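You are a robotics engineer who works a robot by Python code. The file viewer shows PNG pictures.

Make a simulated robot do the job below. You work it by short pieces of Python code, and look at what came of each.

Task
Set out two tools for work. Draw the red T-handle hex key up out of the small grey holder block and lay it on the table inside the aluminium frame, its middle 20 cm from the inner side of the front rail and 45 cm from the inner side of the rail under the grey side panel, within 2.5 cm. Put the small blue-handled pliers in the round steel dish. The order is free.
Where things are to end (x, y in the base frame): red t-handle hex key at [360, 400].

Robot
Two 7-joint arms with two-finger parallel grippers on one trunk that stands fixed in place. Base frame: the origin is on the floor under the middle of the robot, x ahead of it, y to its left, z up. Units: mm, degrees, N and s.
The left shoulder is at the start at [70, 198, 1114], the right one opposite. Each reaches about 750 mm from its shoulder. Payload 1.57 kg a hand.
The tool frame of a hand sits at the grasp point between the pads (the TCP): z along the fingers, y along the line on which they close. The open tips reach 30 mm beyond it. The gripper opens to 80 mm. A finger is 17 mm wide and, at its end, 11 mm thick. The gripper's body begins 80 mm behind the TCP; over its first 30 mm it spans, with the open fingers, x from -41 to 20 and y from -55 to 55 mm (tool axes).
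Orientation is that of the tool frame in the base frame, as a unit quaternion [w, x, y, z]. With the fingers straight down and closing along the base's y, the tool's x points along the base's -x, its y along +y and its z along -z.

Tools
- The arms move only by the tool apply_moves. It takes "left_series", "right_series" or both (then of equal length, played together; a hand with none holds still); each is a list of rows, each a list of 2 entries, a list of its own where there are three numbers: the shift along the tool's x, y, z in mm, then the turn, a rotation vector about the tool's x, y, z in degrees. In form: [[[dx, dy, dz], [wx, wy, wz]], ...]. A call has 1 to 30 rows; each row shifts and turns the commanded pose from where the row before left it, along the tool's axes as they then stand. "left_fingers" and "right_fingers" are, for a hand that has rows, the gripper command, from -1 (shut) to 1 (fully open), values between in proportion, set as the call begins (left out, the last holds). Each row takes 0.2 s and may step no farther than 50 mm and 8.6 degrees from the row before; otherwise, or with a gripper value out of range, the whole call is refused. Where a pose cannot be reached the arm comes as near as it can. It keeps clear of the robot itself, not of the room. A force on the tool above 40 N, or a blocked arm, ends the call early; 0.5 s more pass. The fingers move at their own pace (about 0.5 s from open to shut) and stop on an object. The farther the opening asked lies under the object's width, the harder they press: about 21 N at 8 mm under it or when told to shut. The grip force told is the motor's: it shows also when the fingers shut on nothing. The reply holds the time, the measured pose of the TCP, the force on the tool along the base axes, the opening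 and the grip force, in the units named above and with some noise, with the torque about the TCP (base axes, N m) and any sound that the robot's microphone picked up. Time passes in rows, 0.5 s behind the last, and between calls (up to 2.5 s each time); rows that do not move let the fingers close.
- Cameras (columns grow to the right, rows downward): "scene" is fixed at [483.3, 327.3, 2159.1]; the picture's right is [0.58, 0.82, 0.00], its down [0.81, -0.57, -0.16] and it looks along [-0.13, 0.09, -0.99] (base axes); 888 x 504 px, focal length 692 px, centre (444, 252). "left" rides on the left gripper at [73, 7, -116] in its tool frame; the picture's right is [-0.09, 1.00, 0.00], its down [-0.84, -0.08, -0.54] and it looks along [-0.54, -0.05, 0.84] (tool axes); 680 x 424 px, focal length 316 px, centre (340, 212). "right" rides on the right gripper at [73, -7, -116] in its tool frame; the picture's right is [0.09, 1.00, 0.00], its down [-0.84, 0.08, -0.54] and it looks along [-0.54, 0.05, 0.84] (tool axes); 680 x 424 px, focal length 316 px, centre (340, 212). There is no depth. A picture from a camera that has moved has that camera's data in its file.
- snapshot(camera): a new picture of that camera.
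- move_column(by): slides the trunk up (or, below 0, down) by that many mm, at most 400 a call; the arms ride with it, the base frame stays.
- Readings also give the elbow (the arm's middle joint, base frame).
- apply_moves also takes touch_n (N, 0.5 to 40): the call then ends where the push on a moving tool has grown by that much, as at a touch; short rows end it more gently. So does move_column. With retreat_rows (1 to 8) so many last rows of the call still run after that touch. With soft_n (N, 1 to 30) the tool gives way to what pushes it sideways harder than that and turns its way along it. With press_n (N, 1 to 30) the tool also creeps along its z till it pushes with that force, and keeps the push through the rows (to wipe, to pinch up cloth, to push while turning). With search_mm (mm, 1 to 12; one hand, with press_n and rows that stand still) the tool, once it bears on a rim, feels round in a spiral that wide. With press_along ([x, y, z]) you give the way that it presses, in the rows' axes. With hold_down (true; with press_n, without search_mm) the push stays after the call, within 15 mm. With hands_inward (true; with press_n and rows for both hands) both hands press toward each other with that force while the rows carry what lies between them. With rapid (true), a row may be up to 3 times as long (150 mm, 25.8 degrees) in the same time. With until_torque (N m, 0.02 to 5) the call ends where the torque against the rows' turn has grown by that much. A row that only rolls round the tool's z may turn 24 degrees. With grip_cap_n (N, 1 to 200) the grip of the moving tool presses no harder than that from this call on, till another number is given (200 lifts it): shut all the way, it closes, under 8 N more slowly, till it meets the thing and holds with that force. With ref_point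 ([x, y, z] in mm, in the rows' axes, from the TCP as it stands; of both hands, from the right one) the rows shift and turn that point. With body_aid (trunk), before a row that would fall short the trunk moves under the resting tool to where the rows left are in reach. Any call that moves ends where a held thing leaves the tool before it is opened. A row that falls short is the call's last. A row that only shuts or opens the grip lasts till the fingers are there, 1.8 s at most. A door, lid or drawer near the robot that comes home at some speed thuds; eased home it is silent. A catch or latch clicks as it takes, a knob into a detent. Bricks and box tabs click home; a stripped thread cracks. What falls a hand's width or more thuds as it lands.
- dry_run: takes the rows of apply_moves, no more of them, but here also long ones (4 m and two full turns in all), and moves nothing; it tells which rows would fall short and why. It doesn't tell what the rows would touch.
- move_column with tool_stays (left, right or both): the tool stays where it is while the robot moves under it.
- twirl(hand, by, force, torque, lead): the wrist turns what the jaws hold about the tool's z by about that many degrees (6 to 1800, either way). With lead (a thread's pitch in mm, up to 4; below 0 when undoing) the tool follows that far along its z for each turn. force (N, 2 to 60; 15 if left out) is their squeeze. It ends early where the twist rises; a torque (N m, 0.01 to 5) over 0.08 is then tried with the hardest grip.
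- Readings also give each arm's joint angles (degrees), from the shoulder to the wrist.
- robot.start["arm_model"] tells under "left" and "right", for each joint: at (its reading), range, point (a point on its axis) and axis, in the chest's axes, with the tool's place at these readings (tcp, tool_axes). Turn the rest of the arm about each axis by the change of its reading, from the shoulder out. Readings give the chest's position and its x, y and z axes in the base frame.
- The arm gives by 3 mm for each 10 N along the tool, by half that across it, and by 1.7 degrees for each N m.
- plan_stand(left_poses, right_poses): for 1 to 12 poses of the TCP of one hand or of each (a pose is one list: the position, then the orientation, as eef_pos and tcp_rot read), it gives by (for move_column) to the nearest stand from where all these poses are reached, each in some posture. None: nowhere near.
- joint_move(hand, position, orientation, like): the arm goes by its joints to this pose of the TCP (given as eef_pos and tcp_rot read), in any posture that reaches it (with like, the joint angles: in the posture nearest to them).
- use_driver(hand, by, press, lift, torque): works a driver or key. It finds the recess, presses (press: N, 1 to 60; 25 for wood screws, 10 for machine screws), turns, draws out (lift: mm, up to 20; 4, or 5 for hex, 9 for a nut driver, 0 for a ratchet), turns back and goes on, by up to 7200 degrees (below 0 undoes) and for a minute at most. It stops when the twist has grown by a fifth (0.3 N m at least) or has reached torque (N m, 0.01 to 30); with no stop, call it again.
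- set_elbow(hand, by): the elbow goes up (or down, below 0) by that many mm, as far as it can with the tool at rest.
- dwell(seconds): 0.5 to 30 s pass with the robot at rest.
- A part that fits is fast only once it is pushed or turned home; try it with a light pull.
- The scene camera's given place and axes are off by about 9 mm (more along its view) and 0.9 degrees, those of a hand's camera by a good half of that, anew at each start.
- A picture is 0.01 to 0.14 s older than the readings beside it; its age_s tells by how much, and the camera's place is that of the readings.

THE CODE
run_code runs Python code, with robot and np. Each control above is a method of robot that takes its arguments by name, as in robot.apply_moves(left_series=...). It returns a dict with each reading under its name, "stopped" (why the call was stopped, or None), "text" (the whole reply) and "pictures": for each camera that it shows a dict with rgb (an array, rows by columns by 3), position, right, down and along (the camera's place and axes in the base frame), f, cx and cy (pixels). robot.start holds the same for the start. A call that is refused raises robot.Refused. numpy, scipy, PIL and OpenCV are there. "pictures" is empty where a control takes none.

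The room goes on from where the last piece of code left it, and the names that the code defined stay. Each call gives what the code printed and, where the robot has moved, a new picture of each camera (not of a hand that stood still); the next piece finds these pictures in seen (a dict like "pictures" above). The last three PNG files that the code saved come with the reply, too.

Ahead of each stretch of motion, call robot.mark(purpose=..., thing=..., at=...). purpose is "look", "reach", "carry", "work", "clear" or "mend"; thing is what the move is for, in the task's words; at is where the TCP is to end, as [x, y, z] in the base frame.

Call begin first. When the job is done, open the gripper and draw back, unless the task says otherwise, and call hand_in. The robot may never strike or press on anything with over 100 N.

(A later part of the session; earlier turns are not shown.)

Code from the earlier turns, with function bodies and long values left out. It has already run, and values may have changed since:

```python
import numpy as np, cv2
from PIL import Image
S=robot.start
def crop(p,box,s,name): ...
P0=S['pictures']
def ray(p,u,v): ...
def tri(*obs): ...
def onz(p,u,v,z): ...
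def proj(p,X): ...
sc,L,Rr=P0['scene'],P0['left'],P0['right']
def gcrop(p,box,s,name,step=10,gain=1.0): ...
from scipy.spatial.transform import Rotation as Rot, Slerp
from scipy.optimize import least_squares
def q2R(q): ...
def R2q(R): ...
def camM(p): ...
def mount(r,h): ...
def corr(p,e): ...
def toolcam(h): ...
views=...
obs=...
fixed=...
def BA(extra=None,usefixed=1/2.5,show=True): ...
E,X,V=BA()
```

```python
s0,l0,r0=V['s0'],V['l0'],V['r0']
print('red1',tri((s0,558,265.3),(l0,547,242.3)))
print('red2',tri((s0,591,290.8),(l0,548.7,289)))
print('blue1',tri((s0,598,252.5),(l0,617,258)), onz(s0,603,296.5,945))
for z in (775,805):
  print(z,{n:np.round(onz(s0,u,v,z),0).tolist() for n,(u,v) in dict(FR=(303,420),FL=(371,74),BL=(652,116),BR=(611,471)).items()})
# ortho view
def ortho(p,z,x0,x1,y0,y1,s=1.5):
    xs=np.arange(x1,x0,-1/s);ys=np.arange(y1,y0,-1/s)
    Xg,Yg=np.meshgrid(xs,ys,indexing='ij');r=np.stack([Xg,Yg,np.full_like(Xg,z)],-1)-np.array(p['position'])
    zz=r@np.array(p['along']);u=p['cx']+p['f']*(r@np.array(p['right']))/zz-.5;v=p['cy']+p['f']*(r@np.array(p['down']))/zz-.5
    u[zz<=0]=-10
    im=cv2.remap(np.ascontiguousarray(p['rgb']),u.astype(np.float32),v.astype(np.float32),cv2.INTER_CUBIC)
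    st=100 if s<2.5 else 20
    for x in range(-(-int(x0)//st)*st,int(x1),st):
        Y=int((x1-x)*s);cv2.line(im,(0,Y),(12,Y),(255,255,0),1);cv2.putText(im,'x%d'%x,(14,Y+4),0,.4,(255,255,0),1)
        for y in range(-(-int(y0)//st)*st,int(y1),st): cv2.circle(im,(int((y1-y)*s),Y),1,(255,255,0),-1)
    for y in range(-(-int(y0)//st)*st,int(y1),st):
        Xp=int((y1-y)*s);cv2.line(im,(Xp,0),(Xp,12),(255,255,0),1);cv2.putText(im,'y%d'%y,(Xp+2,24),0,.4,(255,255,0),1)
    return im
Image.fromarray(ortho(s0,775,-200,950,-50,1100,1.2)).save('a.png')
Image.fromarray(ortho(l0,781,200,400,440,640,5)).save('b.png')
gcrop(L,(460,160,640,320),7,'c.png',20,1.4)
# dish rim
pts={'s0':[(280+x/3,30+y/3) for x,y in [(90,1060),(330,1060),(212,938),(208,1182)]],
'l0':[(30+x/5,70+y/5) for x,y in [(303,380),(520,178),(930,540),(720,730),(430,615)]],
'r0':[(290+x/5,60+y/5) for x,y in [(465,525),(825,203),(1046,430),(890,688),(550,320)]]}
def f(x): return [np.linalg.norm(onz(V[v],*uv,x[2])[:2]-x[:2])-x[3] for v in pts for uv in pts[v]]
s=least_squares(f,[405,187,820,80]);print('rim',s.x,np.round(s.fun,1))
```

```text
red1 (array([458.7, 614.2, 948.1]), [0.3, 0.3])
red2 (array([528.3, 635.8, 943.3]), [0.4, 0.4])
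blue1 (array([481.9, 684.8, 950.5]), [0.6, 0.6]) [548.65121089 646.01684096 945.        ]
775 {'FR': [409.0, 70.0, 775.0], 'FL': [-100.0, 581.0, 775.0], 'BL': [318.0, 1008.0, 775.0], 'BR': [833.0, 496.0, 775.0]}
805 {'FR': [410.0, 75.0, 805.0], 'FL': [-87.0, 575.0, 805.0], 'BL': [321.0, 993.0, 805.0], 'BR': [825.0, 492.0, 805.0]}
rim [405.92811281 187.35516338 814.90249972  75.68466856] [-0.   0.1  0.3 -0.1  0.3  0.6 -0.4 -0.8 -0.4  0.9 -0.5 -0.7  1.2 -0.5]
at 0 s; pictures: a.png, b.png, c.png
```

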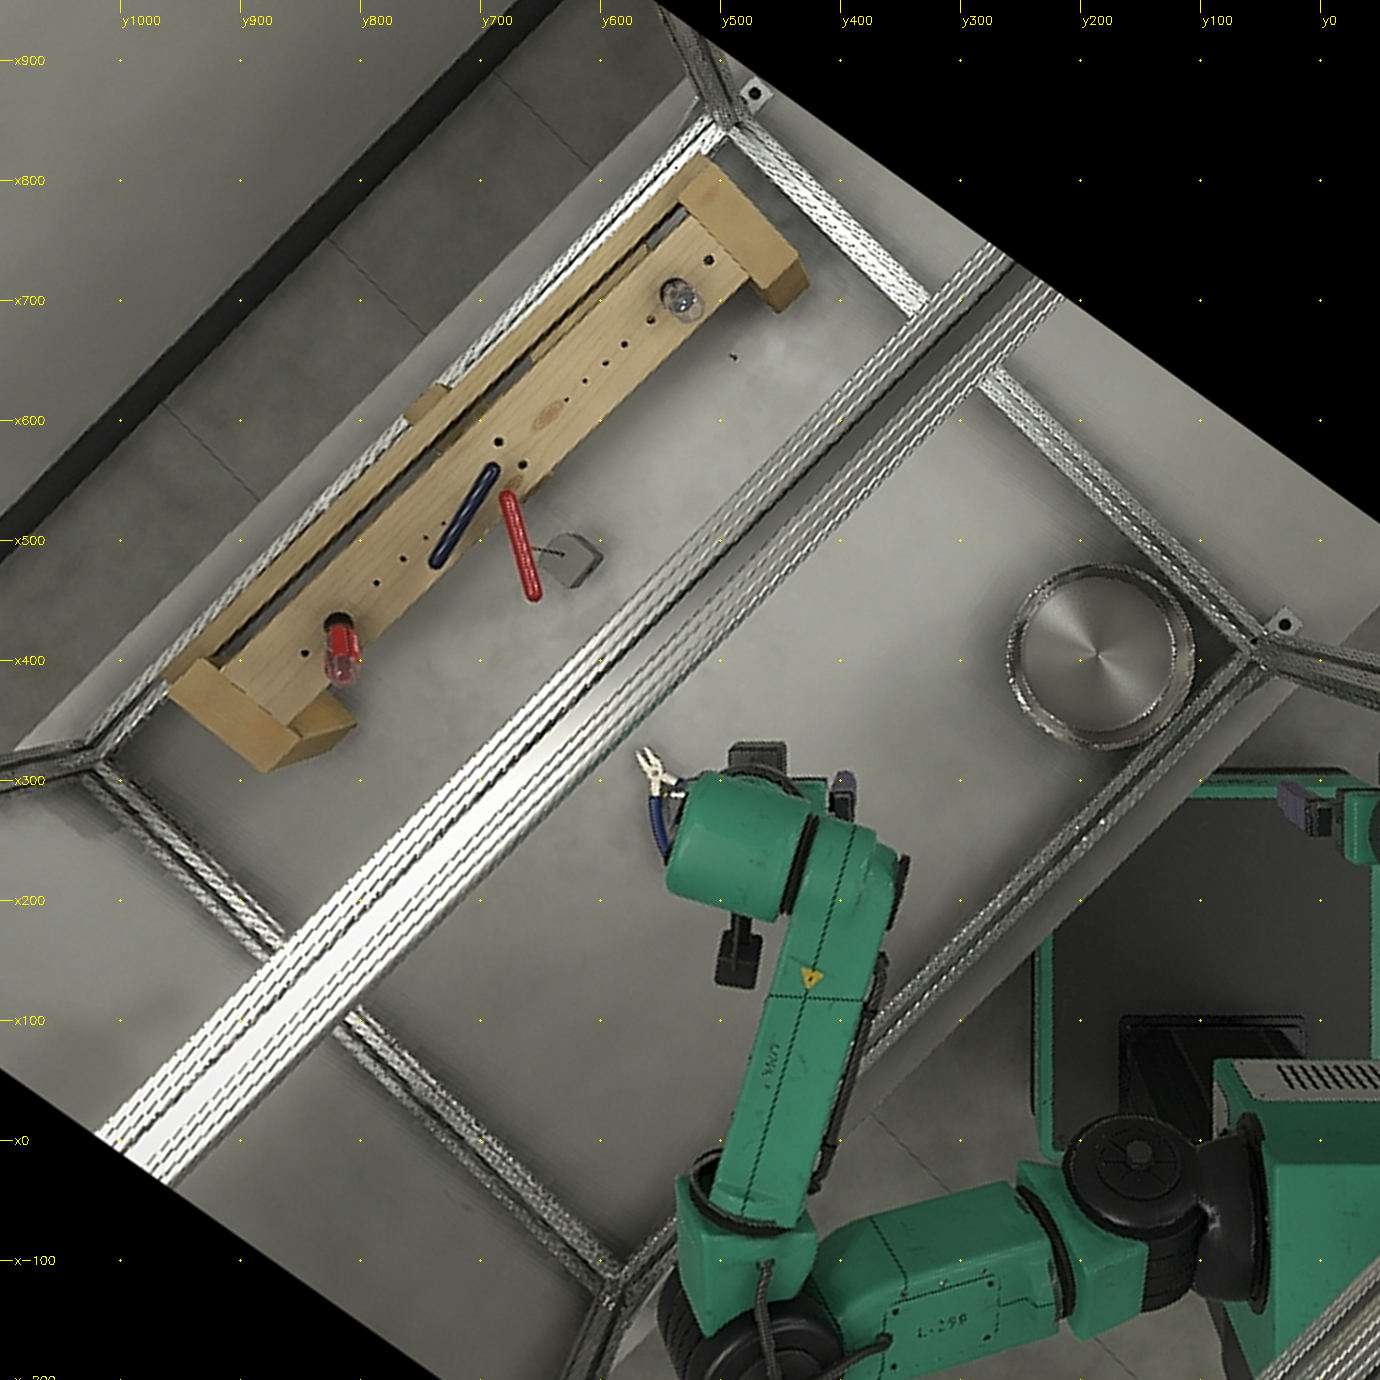

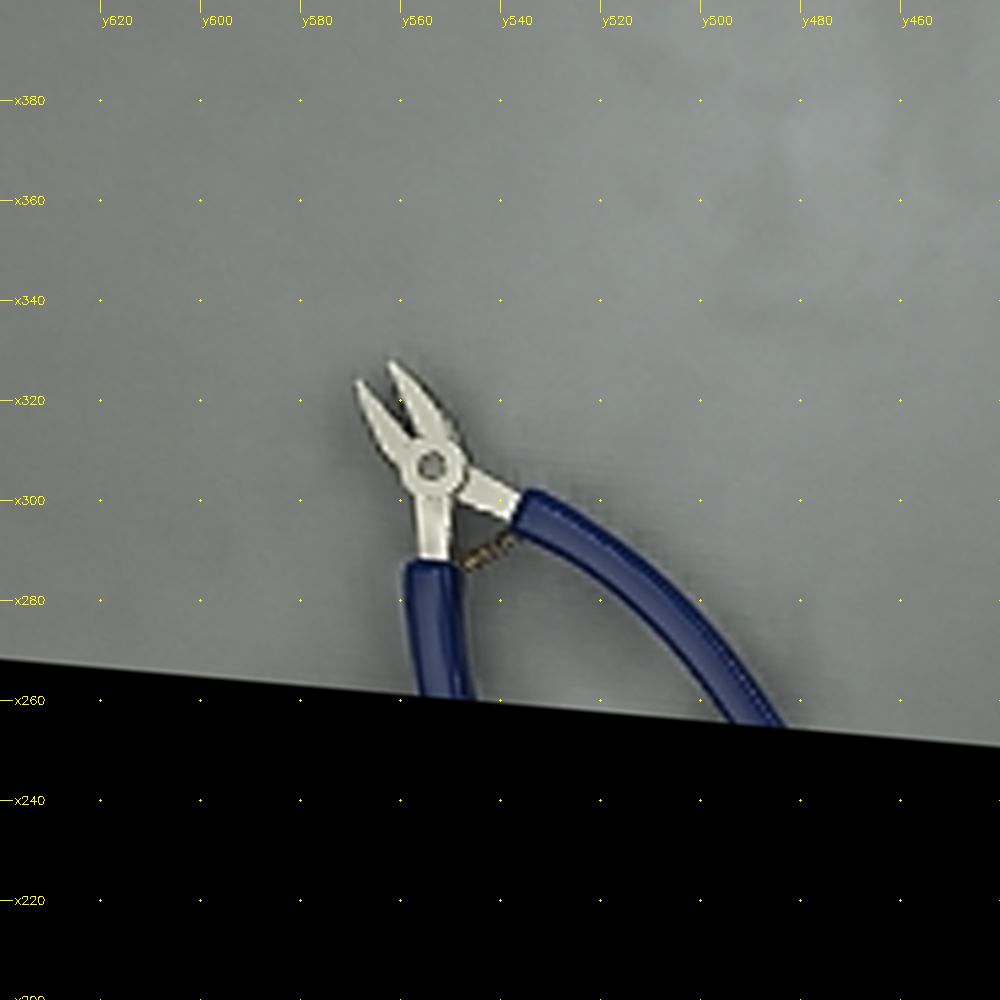

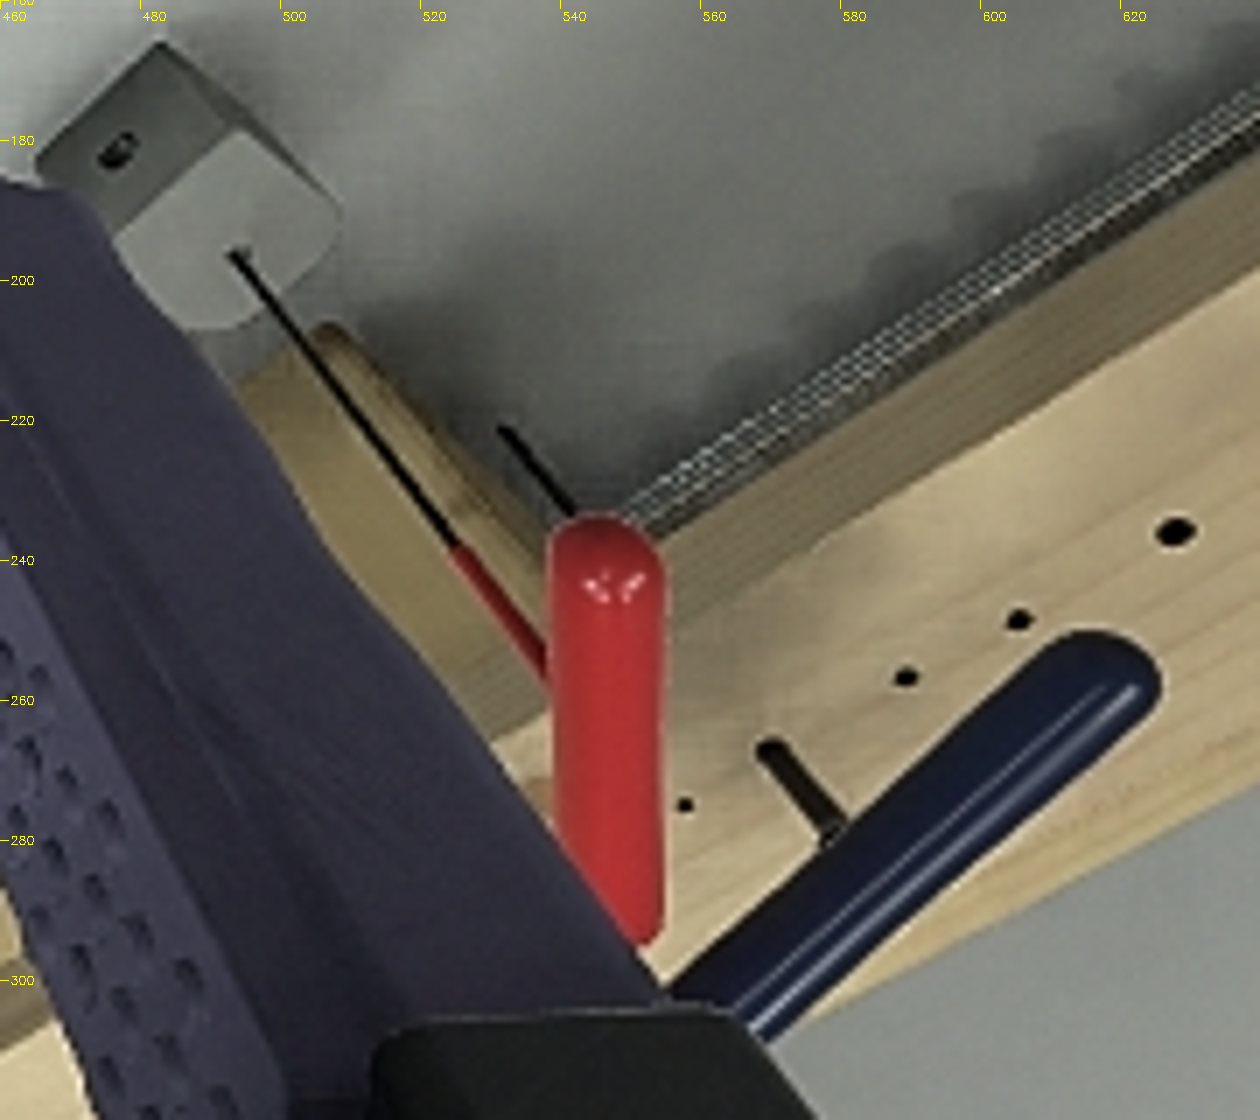

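```python
Image.fromarray(ortho(s0,1275,-100,500,-150,600,2)).save('a.png')
AM=S['arm_model']
def fk(q,h='left',chest=None):
    m=AM[h];chest=np.array(S['chest position'] if chest is None else chest)
    R=np.eye(3);t=np.zeros(3);pts=[];ax=[];Ts=[]
    for i in range(7):
        a=np.array(m['axis'][i]);a=a/np.linalg.norm(a);p=np.array(m['point'][i])
        pts.append(R@p+t+chest);ax.append(R@a)
        Ri=Rot.from_rotvec(a*np.radians(q[i]-m['at'][i])).as_matrix()
        t=R@(p-Ri@p)+t;R=R@Ri;Ts.append((R.copy(),t+chest))
    return R@np.array(m['tcp'])+t+chest,R@np.array(m['tool_axes']).T,np.array(pts),np.array(ax),Ts
def Rdown(yaw): return Rot.from_euler('z',yaw,degrees=True)*q2R([0,0,1,0])
def rows_from(poses,p0,R0):
    rows=[]
    for p,R in poses:
        rows.append([R0.inv().apply(np.array(p)-p0).tolist(),np.degrees((R0.inv()*R).as_rotvec()).tolist()]);p0,R0=np.array(p,float),R
    return rows
pc,Rc=np.array(S['left_eef_pos']),q2R(S['left_tcp_rot'])
Rk=Rdown(10)*Rot.from_euler('x',-87,degrees=True);print(Rk.as_matrix().round(2))
way=[((255,522,880),Rdown(32)),((255,522,807),Rdown(32)),((255,522,880),Rdown(32)),((392,180,880),Rdown(20)),((392,180,818),Rdown(20)),((392,180,890),Rdown(20)),((485,540,950),Rk),((476,595,948),Rk),((476,595,1005),Rk),((330,470,860),Rdown(10)),((330,470,806),Rdown(10))]
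for n in (2,5,len(way)):
    r=robot.dry_run(left_series=rows_from(way[:n],pc,Rc));print(r)
```

```text
[[-0.98 -0.01 -0.17]
 [-0.17  0.05  0.98]
 [-0.    1.   -0.05]]
{'stopped': None, 'text': 'every row is in reach', 'every row is in reach': '', 'pictures': {}}
{'stopped': None, 'text': 'every row is in reach', 'every row is in reach': '', 'pictures': {}}
{'stopped': None, 'text': 'every row is in reach', 'every row is in reach': '', 'pictures': {}}
at 0 s; pictures: scene, a.png
```

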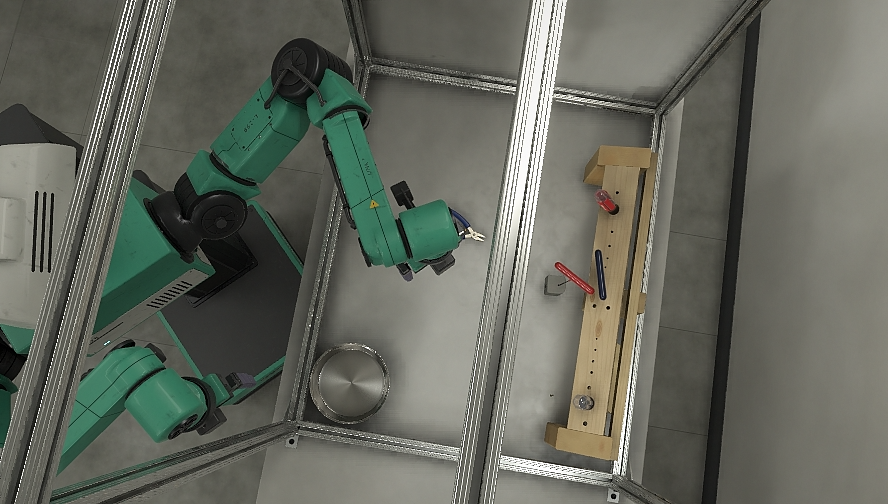

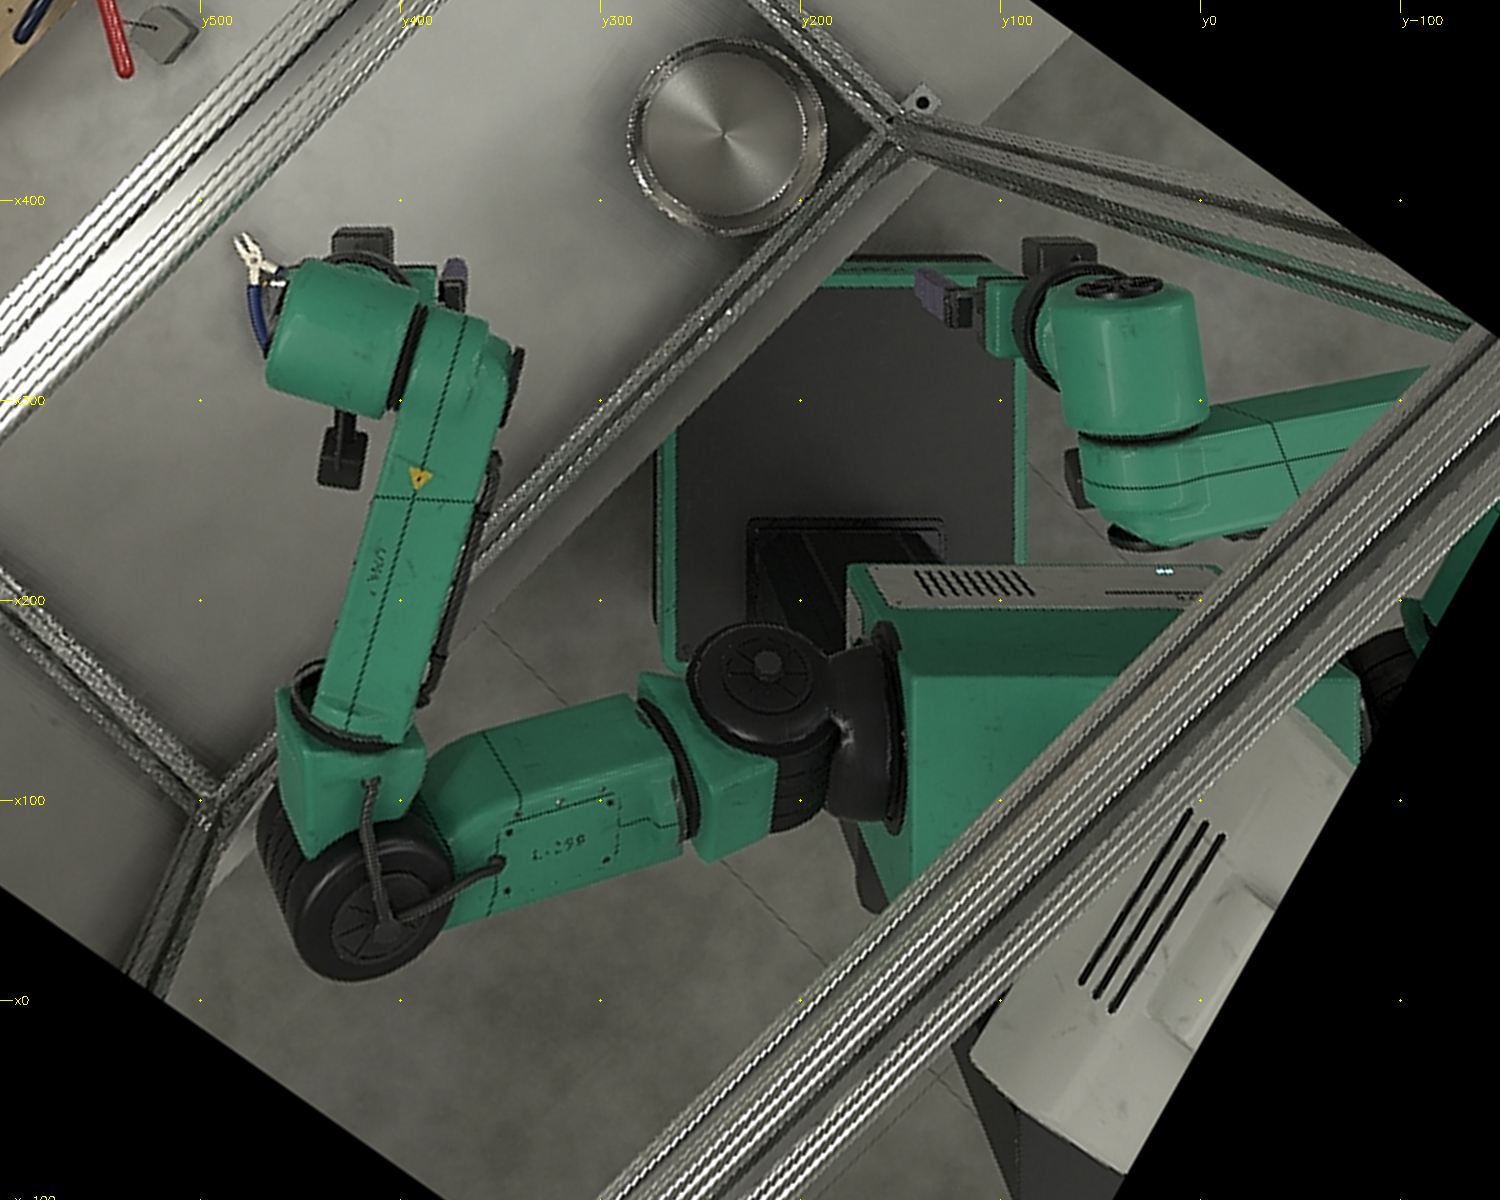

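```python
lo,hi=np.array(AM['left']['range']).T
def ikstep(q,p,R,chest=None):
    q=np.array(q,float)
    for _ in range(30):
        t,M,pts,ax,_T=fk(q,chest=chest)
        e=np.concatenate([(p-t)/200,(R*Rot.from_matrix(M).inv()).as_rotvec()])
        if np.linalg.norm(e)<1e-4:break
        J=np.array([np.concatenate([np.cross(ax[i],t-pts[i])/200,ax[i]]) for i in range(7)]).T
        q=np.clip(q+np.degrees(J.T@np.linalg.solve(J@J.T+1e-4*np.eye(6),e)),lo,hi)
    return q,np.linalg.norm(e)
def sim(way,q,p0,R0,chest=None):
    for p,R in way:
        sl=Slerp([0,1],Rot.concatenate([R0,R]));p=np.array(p,float)
        for a in np.linspace(0,1,25)[1:]: q,e=ikstep(q,p0+(p-p0)*a,sl(a),chest)
        t,M,pts,ax,_T=fk(q,chest=chest);print(np.round(p),np.round(q),'e%.3f'%e,'elbow',pts[3].round(),'wrist',pts[5].round(),'housing end',(pts[5]+95*ax[5]).round())
        p0,R0=p,R
    return q
q=sim(way,S['left_joint angles'],pc,Rc)
```

```text
[255. 522. 880.] [ 37. 124. -62. 117. 107. -61.  28.] e0.000 elbow [   8.  419. 1219.] wrist [ 255.  522. 1090.] housing end [ 262.  427. 1090.]
[255. 522. 807.] [ 32. 116. -70. 114.  99. -51.  31.] e0.000 elbow [  32.  435. 1194.] wrist [ 255.  522. 1017.] housing end [ 256.  427. 1017.]
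[255. 522. 880.] [ 37. 124. -62. 117. 107. -61.  28.] e0.000 elbow [   8.  419. 1219.] wrist [ 255.  522. 1090.] housing end [ 262.  427. 1090.]
[392. 180. 880.] [  41.   53.  -45.  131.   71. -110.   84.] e0.000 elbow [ 196.  386. 1003.] wrist [ 392.  180. 1090.] housing end [ 307.  138. 1090.]
[392. 180. 818.] [  35.   53.  -51.  127.   61. -101.   80.] e0.000 elbow [182. 386. 988.] wrist [ 392.  180. 1028.] housing end [ 309.  133. 1028.]
[392. 180. 890.] [  43.   52.  -44.  131.   73. -111.   84.] e0.000 elbow [ 199.  385. 1005.] wrist [ 392.  180. 1100.] housing end [ 307.  139. 1100.]
[485. 540. 950.] [  94.   44. -140.   70.   44. -106.   46.] e0.000 elbow [ 265.  359. 1106.] wrist [521. 333. 961.] housing end [455. 318. 895.]
[476. 595. 948.] [  93.   47. -143.   64.   42.  -98.   44.] e0.000 elbow [ 254.  371. 1102.] wrist [512. 388. 959.] housing end [448. 373. 891.]
[ 476.  595. 1005.] [ 103.   52. -143.   71.   38. -102.   38.] e0.000 elbow [ 240.  384. 1130.] wrist [ 512.  388. 1016.] housing end [455. 374. 941.]
[330. 470. 860.] [ 122.  107. -125.  116.   80.  -90.   22.] e0.000 elbow [  34.  444. 1074.] wrist [ 330.  470. 1070.] housing end [ 311.  377. 1070.]
[330. 470. 806.] [ 119.  105. -133.  113.   77.  -79.   22.] e0.000 elbow [  40.  446. 1077.] wrist [ 330.  470. 1016.] housing end [ 310.  377. 1016.]
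at 0 s; pictures: none, as the robot has not moved
```

```python
from scipy.interpolate import CubicSpline
last=S
cmd=[pc.copy(),Rc]
def pose(r=None):
    r=r or last;return np.array(r['left_eef_pos']),q2R(r['left_tcp_rot'])
def report(r):
    print('stopped',r['stopped'],'t',r.get('clock'))
    for k in('left_eef_pos','left_tcp_rot','left_contact_force','left_wrist_torque','left_width','left_finger_force','left_joint angles','left_elbow','chest position','right_eef_pos'): print(' ',k,r.get(k))
    for k in r:
        if k not in S: print(' +',k,r[k])
    p,R=pose(r);print('  meas-cmd',(p-cmd[0]).round(1),np.degrees((R*cmd[1].inv()).as_rotvec()).round(2))
def bez(P,t):
    P=[np.array(p,float) for p in P]
    while len(P)>1: P=[a+(b-a)*t for a,b in zip(P,P[1:])]
    return P[0]
def path(ctrl,R1,n,start=None,rwin=(0,1)):
    p0,R0=start or cmd;sl=Slerp([0,1],Rot.concatenate([R0,R1]));out=[]
    ease=lambda u:(1-np.cos(np.pi*np.clip(u,0,1)))/2
    for i in range(1,n+1):
        u=i/n;out.append((bez([p0]+list(ctrl),ease(u)),sl(float(ease((u-rwin[0])/(rwin[1]-rwin[0]))))))
    return out
def go(poses,**kw):
    global last
    rows=rows_from(poses,*cmd)
    r=robot.apply_moves(left_series=rows,**kw);last=r
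    if r['stopped']: cmd[:]=pose(r)
    else: cmd[:]=[np.array(poses[-1][0],float),poses[-1][1]]
    report(r);return r
def Rtilt(yaw,t): return Rdown(yaw)*Rot.from_euler('y',-t,degrees=True)
Rp=Rtilt(32,12);print(Rp.apply([0,0,1]))
tip=np.array([249,518,850.]);ph=tip-30*Rp.apply([0,0,1])
ps=path([ph+[0,0,70],ph],Rp,11)
print(robot.dry_run(left_series=rows_from(ps,*cmd))['text'])
robot.mark(purpose='reach',thing='small blue-handled pliers',at=ph.tolist())
r1=go(ps,left_fingers=1)
```

```text
[ 0.17631911  0.11017641 -0.9781476 ]
every row is in reach
stopped None t 3.5
  left_eef_pos [242.4, 513.9, 881.4]
  left_tcp_rot [0.102, -0.274, 0.956, 0.031]
  left_contact_force [0.3, -0.4, -0.2]
  left_wrist_torque [-0.02, -0.03, 0.04]
  left_width 79.8
  left_finger_force 0.1
  left_joint angles [45.0, 135.5, -74.3, 132.0, 94.2, -46.3, 34.5]
  left_elbow [-36.8, 394.6, 1231.4]
  chest position [2.0, 2.3, 1113.9]
  right_eef_pos [327.4, 49.3, 1094.6]
 + left joints allow a turn about the tool's z of [200.0, -140.0]
  meas-cmd [-1.3 -0.8  2.1] [ 0.29 -0.1   0.01]
at 3 s; pictures: scene, left
```

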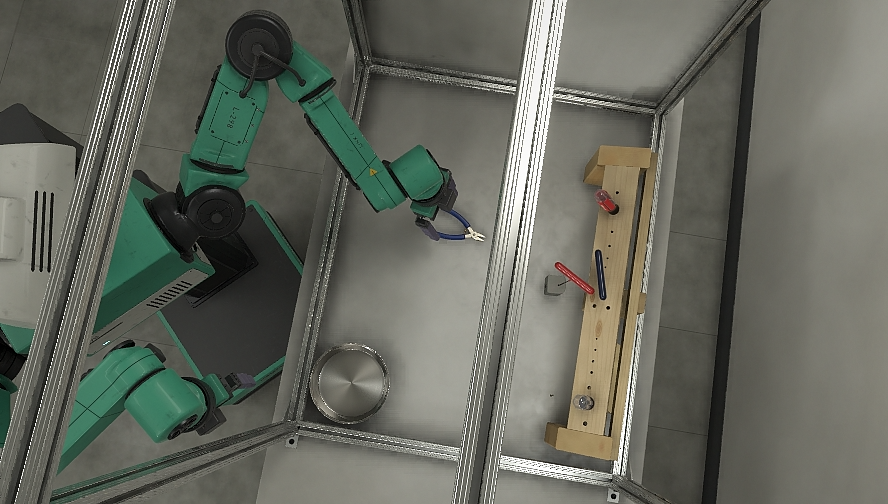

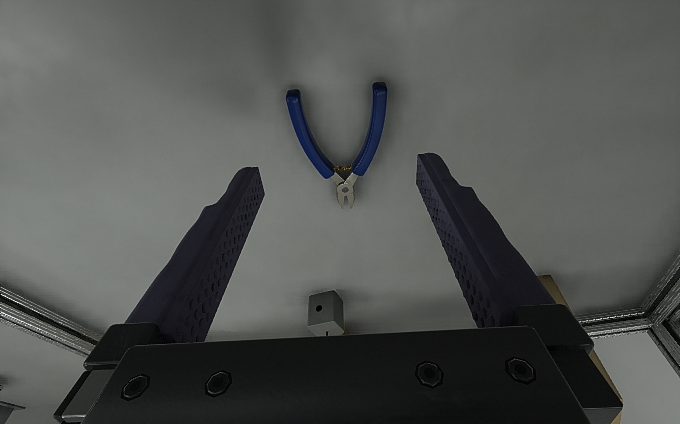

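```python
def still(cam='left',n=6):
    rs=[robot.snapshot(camera=cam) for _ in range(n)];ps=[r['pictures'][cam] for r in rs]
    p=dict(ps[0]);p['rgb']=np.mean([q['rgb'] for q in ps],0).round().astype(np.uint8)
    for k in('position','right','down','along'): p[k]=np.mean([q[k] for q in ps],0)
    print('cam',[q['position'] for q in ps]);print('tcp',[r.get('left_eef_pos') for r in rs],[r.get('clock') for r in rs])
    return p,rs
L1,rs=still()
print(r1['pictures'].keys(), seen['left']['position'])
print(rs[0]['text'])
gcrop(L1,(270,70,410,220),8,'a.png',10,1.8)
gcrop(L1,(290,275,360,345),12,'b.png',10,1.8)
gcrop(L,(410,15,480,80),14,'c.png',10,1.1)
```

```text
cam [array([158.8, 468.9, 978. ]), array([158.8, 468.9, 978. ]), array([158.8, 468.9, 978. ]), array([158.8, 468.9, 978. ]), array([158.8, 468.9, 978. ]), array([158.8, 468.9, 978. ])]
tcp [None, None, None, None, None, None] [None, None, None, None, None, None]
dict_keys([]) [158.8 468.9 978. ]
taken
at 3 s; pictures: a.png, b.png, c.png
```

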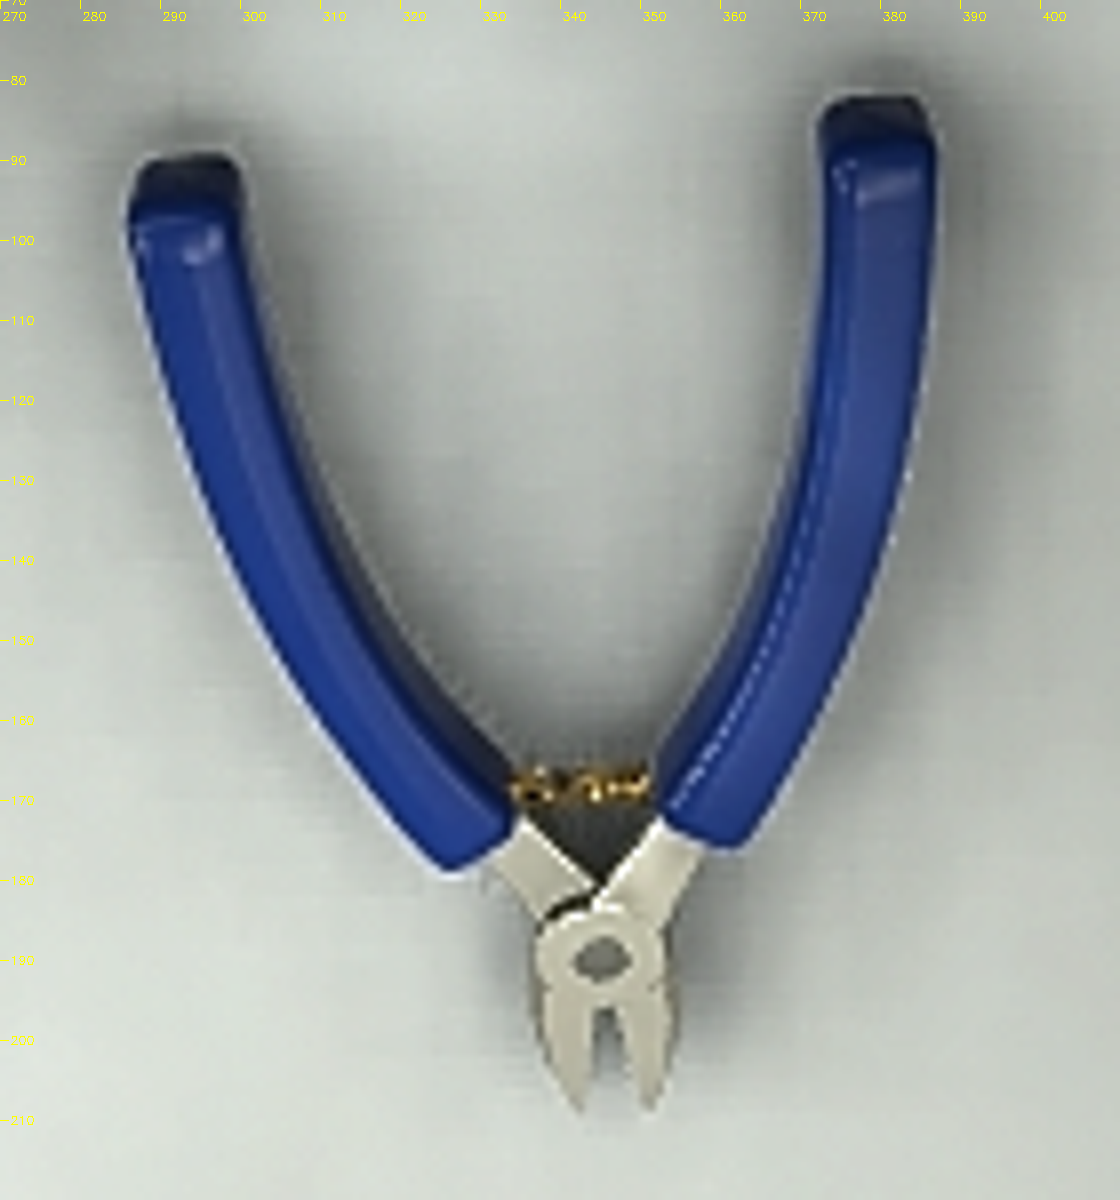

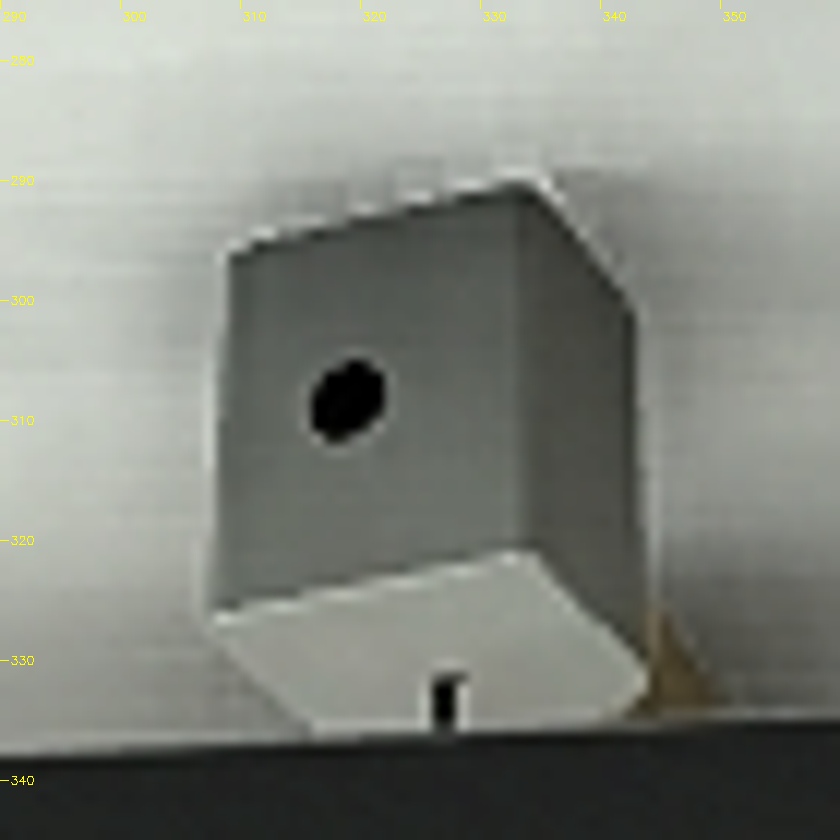

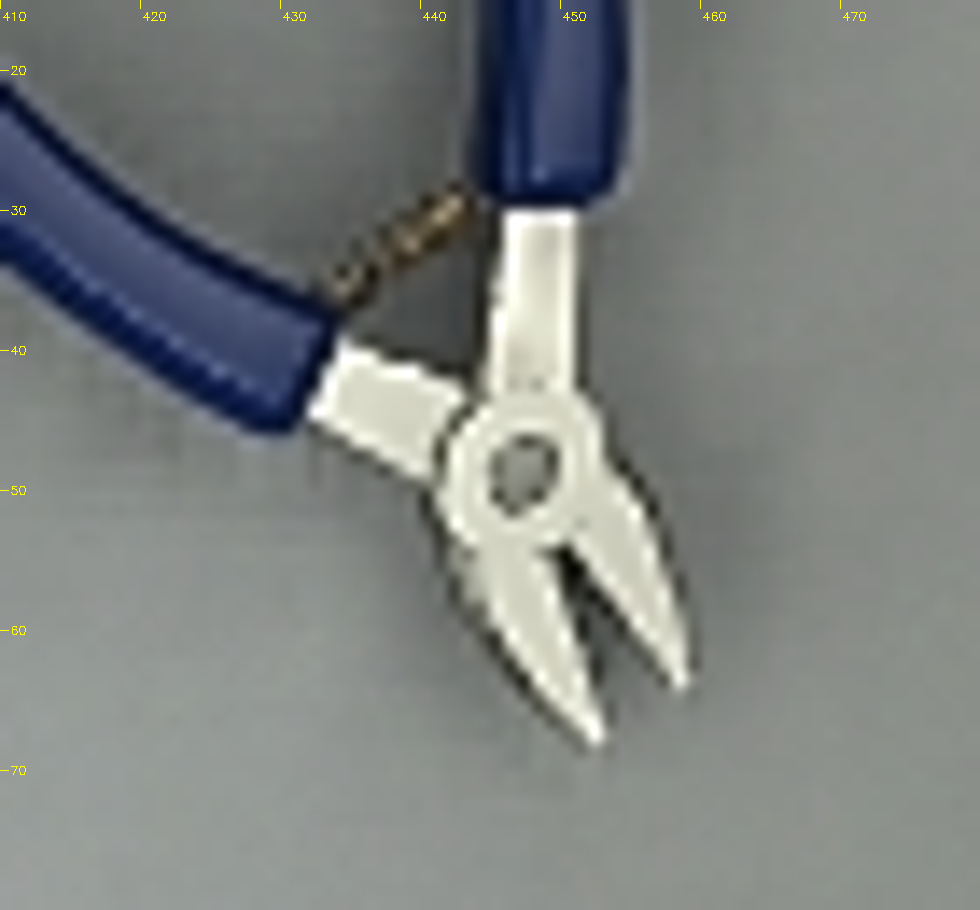

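```python
views['l1']=('left',L1)
obs['pivot']['l0']=(447.4,48.8);obs['pivot']['l1']=(345.2,189.7)
obs['tip1']['l0']=(458.8,64.2);obs['tip1']['l1']=(351,208.7)
obs['tip2']['l1']=(342.5,209.2)
obs['hole']['l1']=(327.3,331.8);obs['hole']['l0']=(494,196.2)
obs['bk1']={'l0':(483,165.8),'l1':(333.6,289.8)}
obs['bk2']={'l0':(464.8,183),'l1':(309,296.2)}
obs['bk3']={'l0':(494.3,178.3),'l1':(333.8,320.5)}
obs['bkh']={'l0':(476.7,181.5),'l1':(319,308.4)}
E,X,V=BA(extra=lambda X:[(X[a][2]-X['bk1'][2])/1 for a in('bk2','footL','footR')])
l1=V['l1']
o=ortho(l1,X['pivot'][2],190,350,450,610,6);Image.fromarray(np.clip(o*1.8,0,255).astype(np.uint8)).save('a.png')
Rt=q2R(r1['left_tcp_rot']).as_matrix();print(Rt.T@(L1['position']-r1['left_eef_pos']),(Rt.T@camM(L1)).round(3))
```

```text
scene [ 2.36 -1.31 11.77  0.61  0.77  0.35]
left [-0.75  2.43 -2.32 -0.22  0.23 -0.19]
right [-0.54 -3.76  0.3   0.24 -0.03 -0.03]
dish [404.1 189.3 787.3] sd [2.  1.7 3.4] {'s0': [0.7, -0.6], 'l0': [-0.2, 0.3], 'r0': [-0.3, -0.3]}
screw [648.8 488.9 779.9] sd [3.  2.1 3. ] {'s0': [-0.0, -0.0], 'l0': [-0.0, -0.1], 'r0': [-0.0, 0.1]}
hole [484.6 621.8 820.1] sd [2.4 1.8 2. ] {'s0': [0.2, -0.5], 'l0': [0.0, 0.2], 'l1': [-0.2, -0.1]}
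pivot [305.9 553.  787.5] sd [1.7 1.5 2.3] {'s0': [0.1, -0.0], 'l0': [-0.1, -0.1], 'l1': [-0.0, 0.0]}
hA [703.1 491.  920.9] sd [3.  2.3 2.7] {'s0': [0.0, -0.1], 'r0': [-0.1, 0.1]}
hB [658.9 534.2 920.1] sd [2.9 2.3 2.7] {'s0': [0.0, -0.0], 'r0': [-0.0, 0.0]}
hC [640.9 553.9 920. ] sd [2.8 2.3 2.7] {'s0': [0.0, -0.1], 'r0': [-0.1, 0.1]}
hD [627.1 567.7 919.9] sd [2.8 2.3 2.7] {'s0': [0.0, -0.1], 'r0': [-0.1, 0.1]}
h1 [464.  737.3 921.2] sd [2.4 2.6 2.3] {'s0': [-0.0, 0.0], 'l0': [0.0, -0.0]}
h2 [482.2 717.7 920.7] sd [2.5 2.5 2.3] {'s0': [-0.0, 0.1], 'l0': [0.0, -0.0]}
h3 [497.9 700.8 920.7] sd [2.5 2.4 2.3] {'s0': [-0.0, 0.1], 'l0': [0.1, -0.0]}
h4 [508.4 687.5 920.7] sd [2.6 2.3 2.3] {'s0': [-0.1, 0.2], 'l0': [0.1, -0.0]}
footR [684.1 452.  780.5] sd [3.  2.1 2.3] {'s0': [-0.0, 0.0], 'l0': [0.0, -0.1], 'r0': [0.0, 0.1]}
footL [346.8 801.2 780.5] sd [2.3 2.7 2.2] {'s0': [0.0, 0.4], 'l0': [0.1, -0.1]}
topR1 [684.2 450.4 906. ] sd [3.  2.2 2.7] {'s0': [-0.1, 0.5], 'r0': [0.3, -0.3]}
topR2 [745.7 512.3 935.7] sd [3.2 2.4 2.7] {'s0': [-0.0, 0.1], 'r0': [0.1, -0.0]}
bolt [428.3  32.8 782.8] sd [2.8 2.4 6. ] {'s0': [-0.1, 0.2], 'r0': [0.2, -0.1]}
tip1 [323.6 568.  786.6] sd [1.8 1.6 2.2] {'s0': [-0.3, -0.2], 'l0': [0.1, 0.3], 'l1': [0.0, -0.1]}
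tip2 [327.2 561.5 786.8] sd [1.8 1.6 2.2] {'s0': [-0.2, -0.1], 'l0': [0.2, 0.1], 'l1': [-0.1, -0.1]}
bk1 [458.  617.8 780.5] sd [2.4 1.9 2.1] {'l0': [-0.2, -0.0], 'l1': [0.2, 0.2]}
bk2 [483.2 596.4 780.7] sd [2.5 1.9 2.1] {'l0': [0.1, 0.1], 'l1': [-0.0, -0.1]}
bk3 [457.9 617.6 819.2] sd [2.5 1.9 2.2] {'l0': [-0.2, 0.0], 'l1': [0.2, 0.1]}
bkh [470.5 604.3 801.3] sd [2.7 1.9 2.3] {'l0': [0.3, -0.0], 'l1': [-0.3, -0.1]}
[ 0.4 -0.1]
[1.  1.6]
[-1.3 -0.8]
[-0.8 -0.4]
[  72.12209197    6.47576844 -114.4639169 ] [[-0.093 -0.837 -0.538]
 [ 0.996 -0.078 -0.05 ]
 [ 0.    -0.541  0.841]]
at 3 s; pictures: a.png
```

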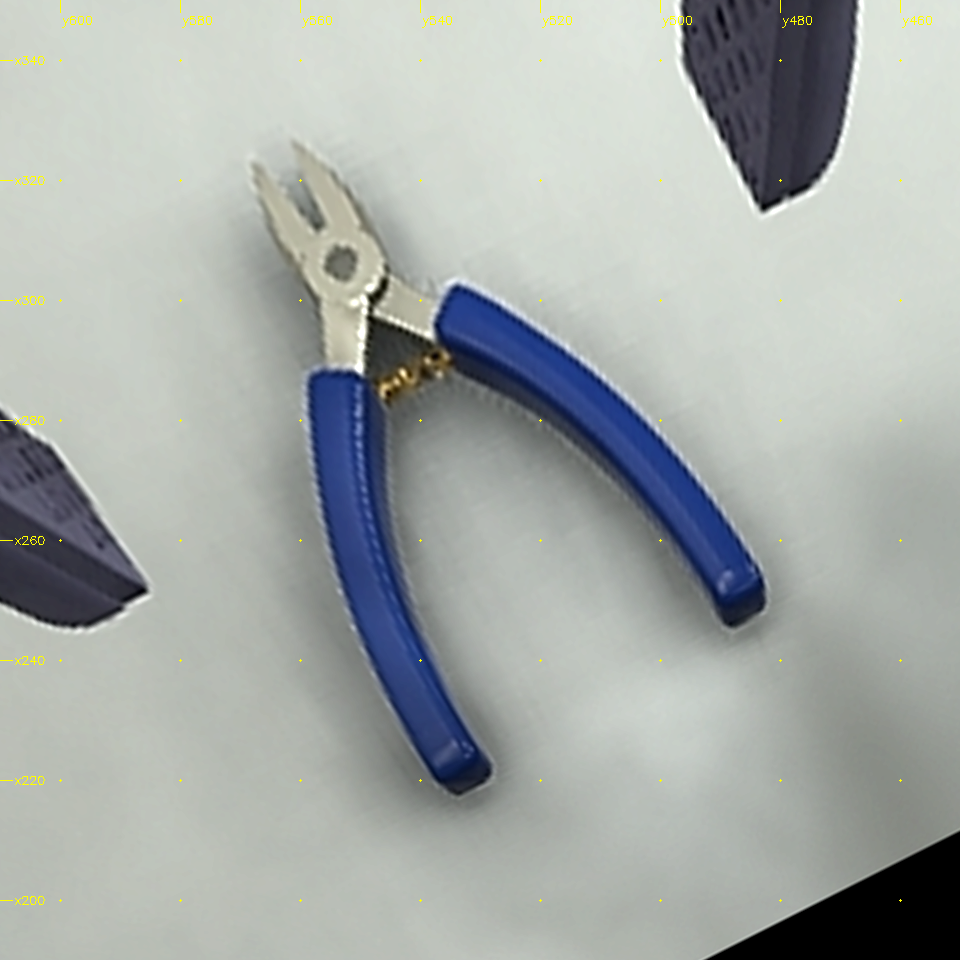

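```python
Mm=np.array([[-0.0936,0.9956,0],[-0.8376,-0.0787,-0.5405],[-0.5382,-0.0506,0.8413]]).T;tm=np.array([72.7,6.9,-115.6])
def tcp_from(p):
    R=Rot.from_matrix(camM(p)@Mm.T);return np.array(p['position'])-R.apply(tm),R
lt=dict(L);lt['position']=tm;lt['right'],lt['down'],lt['along']=Mm.T;views['lt']=('left',lt)
print(tcp_from(L1)[0],cmd[0])
Rp=Rtilt(31.3,12);a=np.array([np.cos(np.radians(31.3)),np.sin(np.radians(31.3)),0])
tip=X['pivot']-38*a;tip[2]=783.5
pg=tip-30*Rp.apply([0,0,1]);print(pg)
ps=path([pg+[0,0,35],pg],Rp,14)
robot.mark(purpose='reach',thing='small blue-handled pliers',at=pg.tolist())
r2=go(ps,touch_n=4)
L2=robot.snapshot(camera='left')['pictures']['left'];print(tcp_from(L2)[0])
gcrop(L2,(220,40,470,290),5,'a.png',20,1.8)
```

```text
[243.33259971 513.99491663 880.44515348] [243.71042659 514.69470769 879.34442802]
[268.1318933  529.9979253  812.84442802]
stopped None t 7.4
  left_eef_pos [266.9, 529.3, 813.0]
  left_tcp_rot [0.1, -0.269, 0.958, 0.029]
  left_contact_force [-0.7, 0.7, -0.7]
  left_wrist_torque [0.03, 0.01, -0.03]
  left_width 79.8
  left_finger_force 0.1
  left_joint angles [39.7, 121.8, -79.7, 122.4, 83.8, -38.7, 40.6]
  left_elbow [5.7, 423.1, 1198.8]
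  chest position [2.1, 2.5, 1113.9]
  right_eef_pos [327.4, 49.4, 1094.6]
 + left joints allow a turn about the tool's z of [210.0, -130.0]
  meas-cmd [-1.2 -0.7  0.2] [0.06 0.1  0.08]
[266.32066589 528.62312193 812.69275749]
at 7 s; pictures: scene, left, a.png
```

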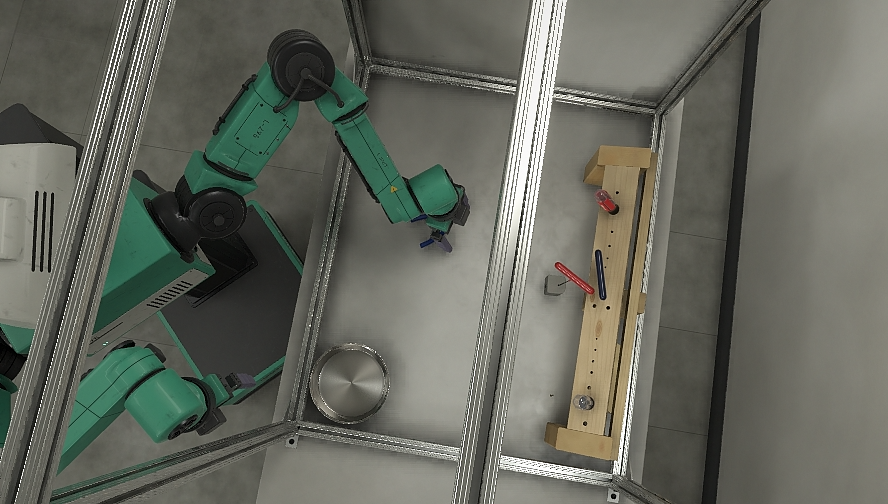

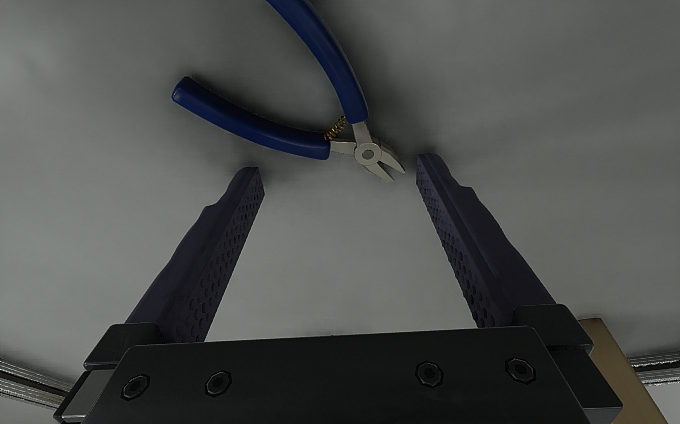

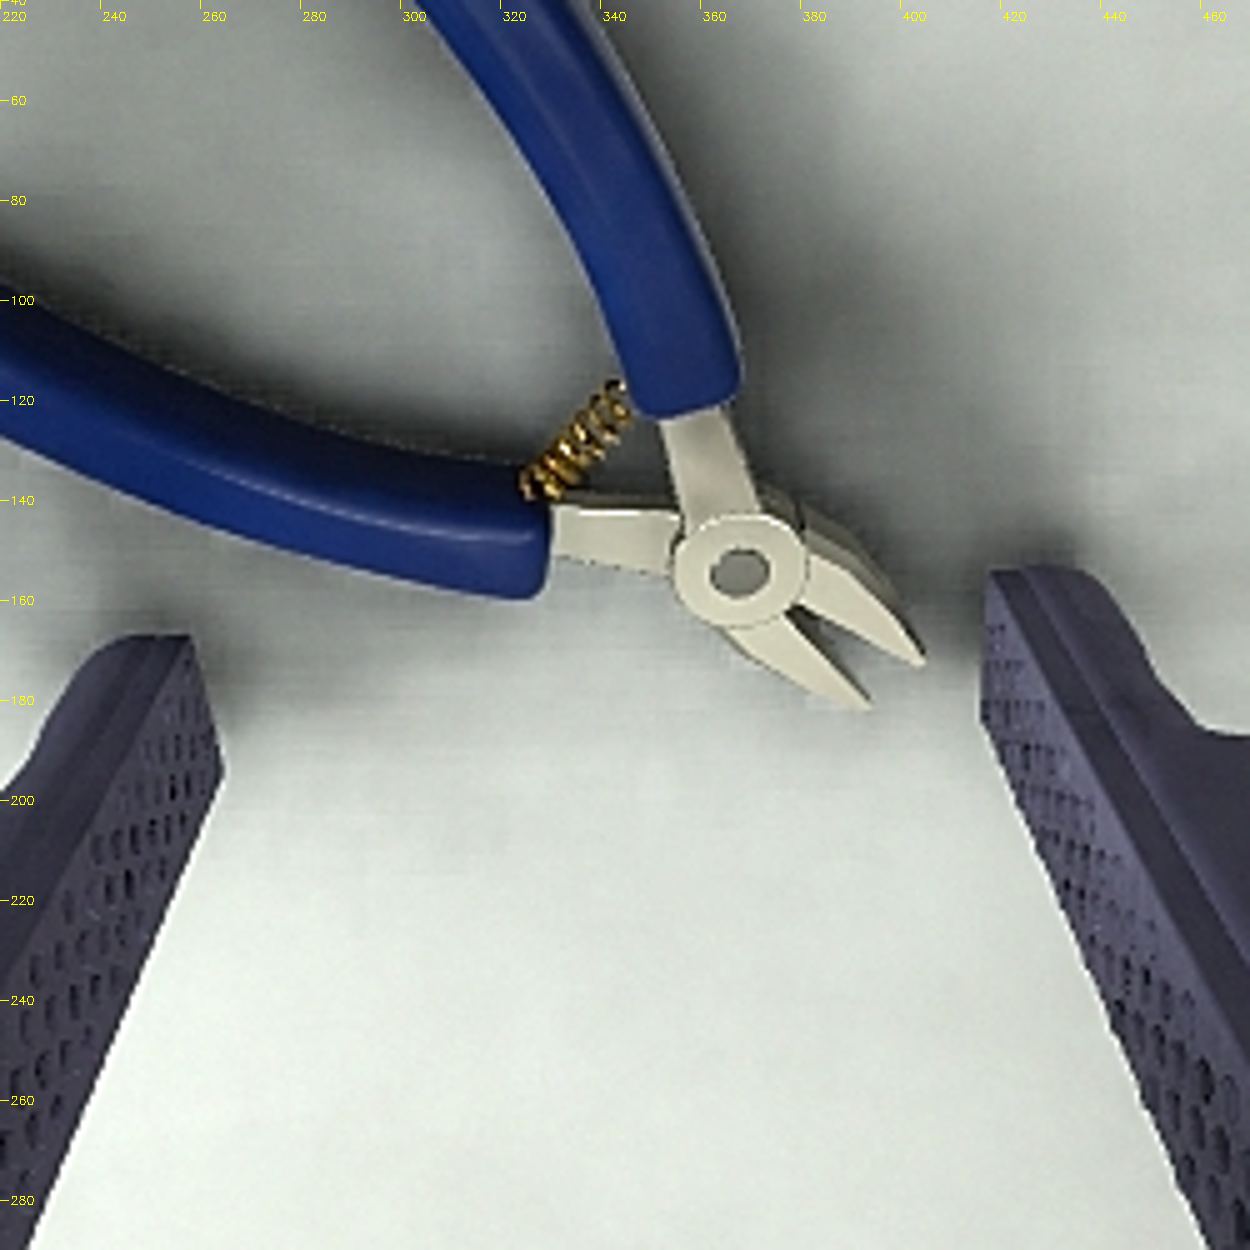

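```python
print(r2['text'])
def still(cam='left',n=4):
    ps=[robot.snapshot(camera=cam)['pictures'][cam] for _ in range(n)]
    p=dict(ps[-1]);p['rgb']=np.mean([q['rgb'] for q in ps],0).round().astype(np.uint8);return p
L2b=still();print(tcp_from(L2b)[0])
l2=corr(L2b,E['left'])
Sc2=still('scene')
o=ortho(l2,787.5,170,330,430,590,6);Image.fromarray(np.clip(o*1.8,0,255).astype(np.uint8)).save('a.png')
o=ortho(corr(Sc2,E['scene']),787.5,170,330,430,590,6);Image.fromarray(np.clip(o*1.4,0,255).astype(np.uint8)).save('b.png')
for n,uv in dict(pivot=(368,154.2),t1=(405,172.8),t2=(394.3,182)).items(): print(n,onz(l2,*uv,787.5 if n=='pivot' else 786.7).round(1))
d=np.abs(Sc2['rgb'].astype(int)-sc['rgb']).max(2);d2=np.abs(L2b['rgb'].astype(int)-L2['rgb']).max(2)
Image.fromarray(np.clip(np.vstack([d,np.pad(d2,((0,0),(0,208)))])*4,0,255).astype(np.uint8)).save('c.png')
```

```text
clock: 7.4
left_eef_pos: [266.9, 529.3, 813.0]
left_tcp_rot: [0.1, -0.269, 0.958, 0.029]
left_contact_force: [-0.7, 0.7, -0.7]
left_wrist_torque: [0.03, 0.01, -0.03]
left_width: 79.8
left_finger_force: 0.1
left_joint angles: [39.7, 121.8, -79.7, 122.4, 83.8, -38.7, 40.6]
left_elbow: [5.7, 423.1, 1198.8]
right_eef_pos: [327.4, 49.4, 1094.6]
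right_tcp_rot: [-0.001, -0.001, 1.0, -0.001]
right_contact_force: [-0.3, 1.6, 0.1]
right_wrist_torque: [0.0, 0.01, 0.02]
right_width: 79.7
right_finger_force: 0.0
right_joint angles: [119.6, 15.7, -77.0, 106.9, 124.0, -99.9, 97.5]
right_elbow: [280.3, -243.3, 1243.2]
left joints allow a turn about the tool's z of: [210.0, -130.0]
trunk travel left (down, up): [-687.0, 253.0]
chest position: [2.1, 2.5, 1113.9]
chest axes: [[1.0, 0.0, -0.0015], [0.0, 1.0, -0.0016], [0.0015, 0.0016, 1.0]]
[266.32066589 528.62312193 812.69275749]
pivot [253.  537.4 787.5]
t1 [255.1 560.5 786.7]
t2 [262.5 558.9 786.7]
at 7 s; pictures: a.png, b.png, c.png
```

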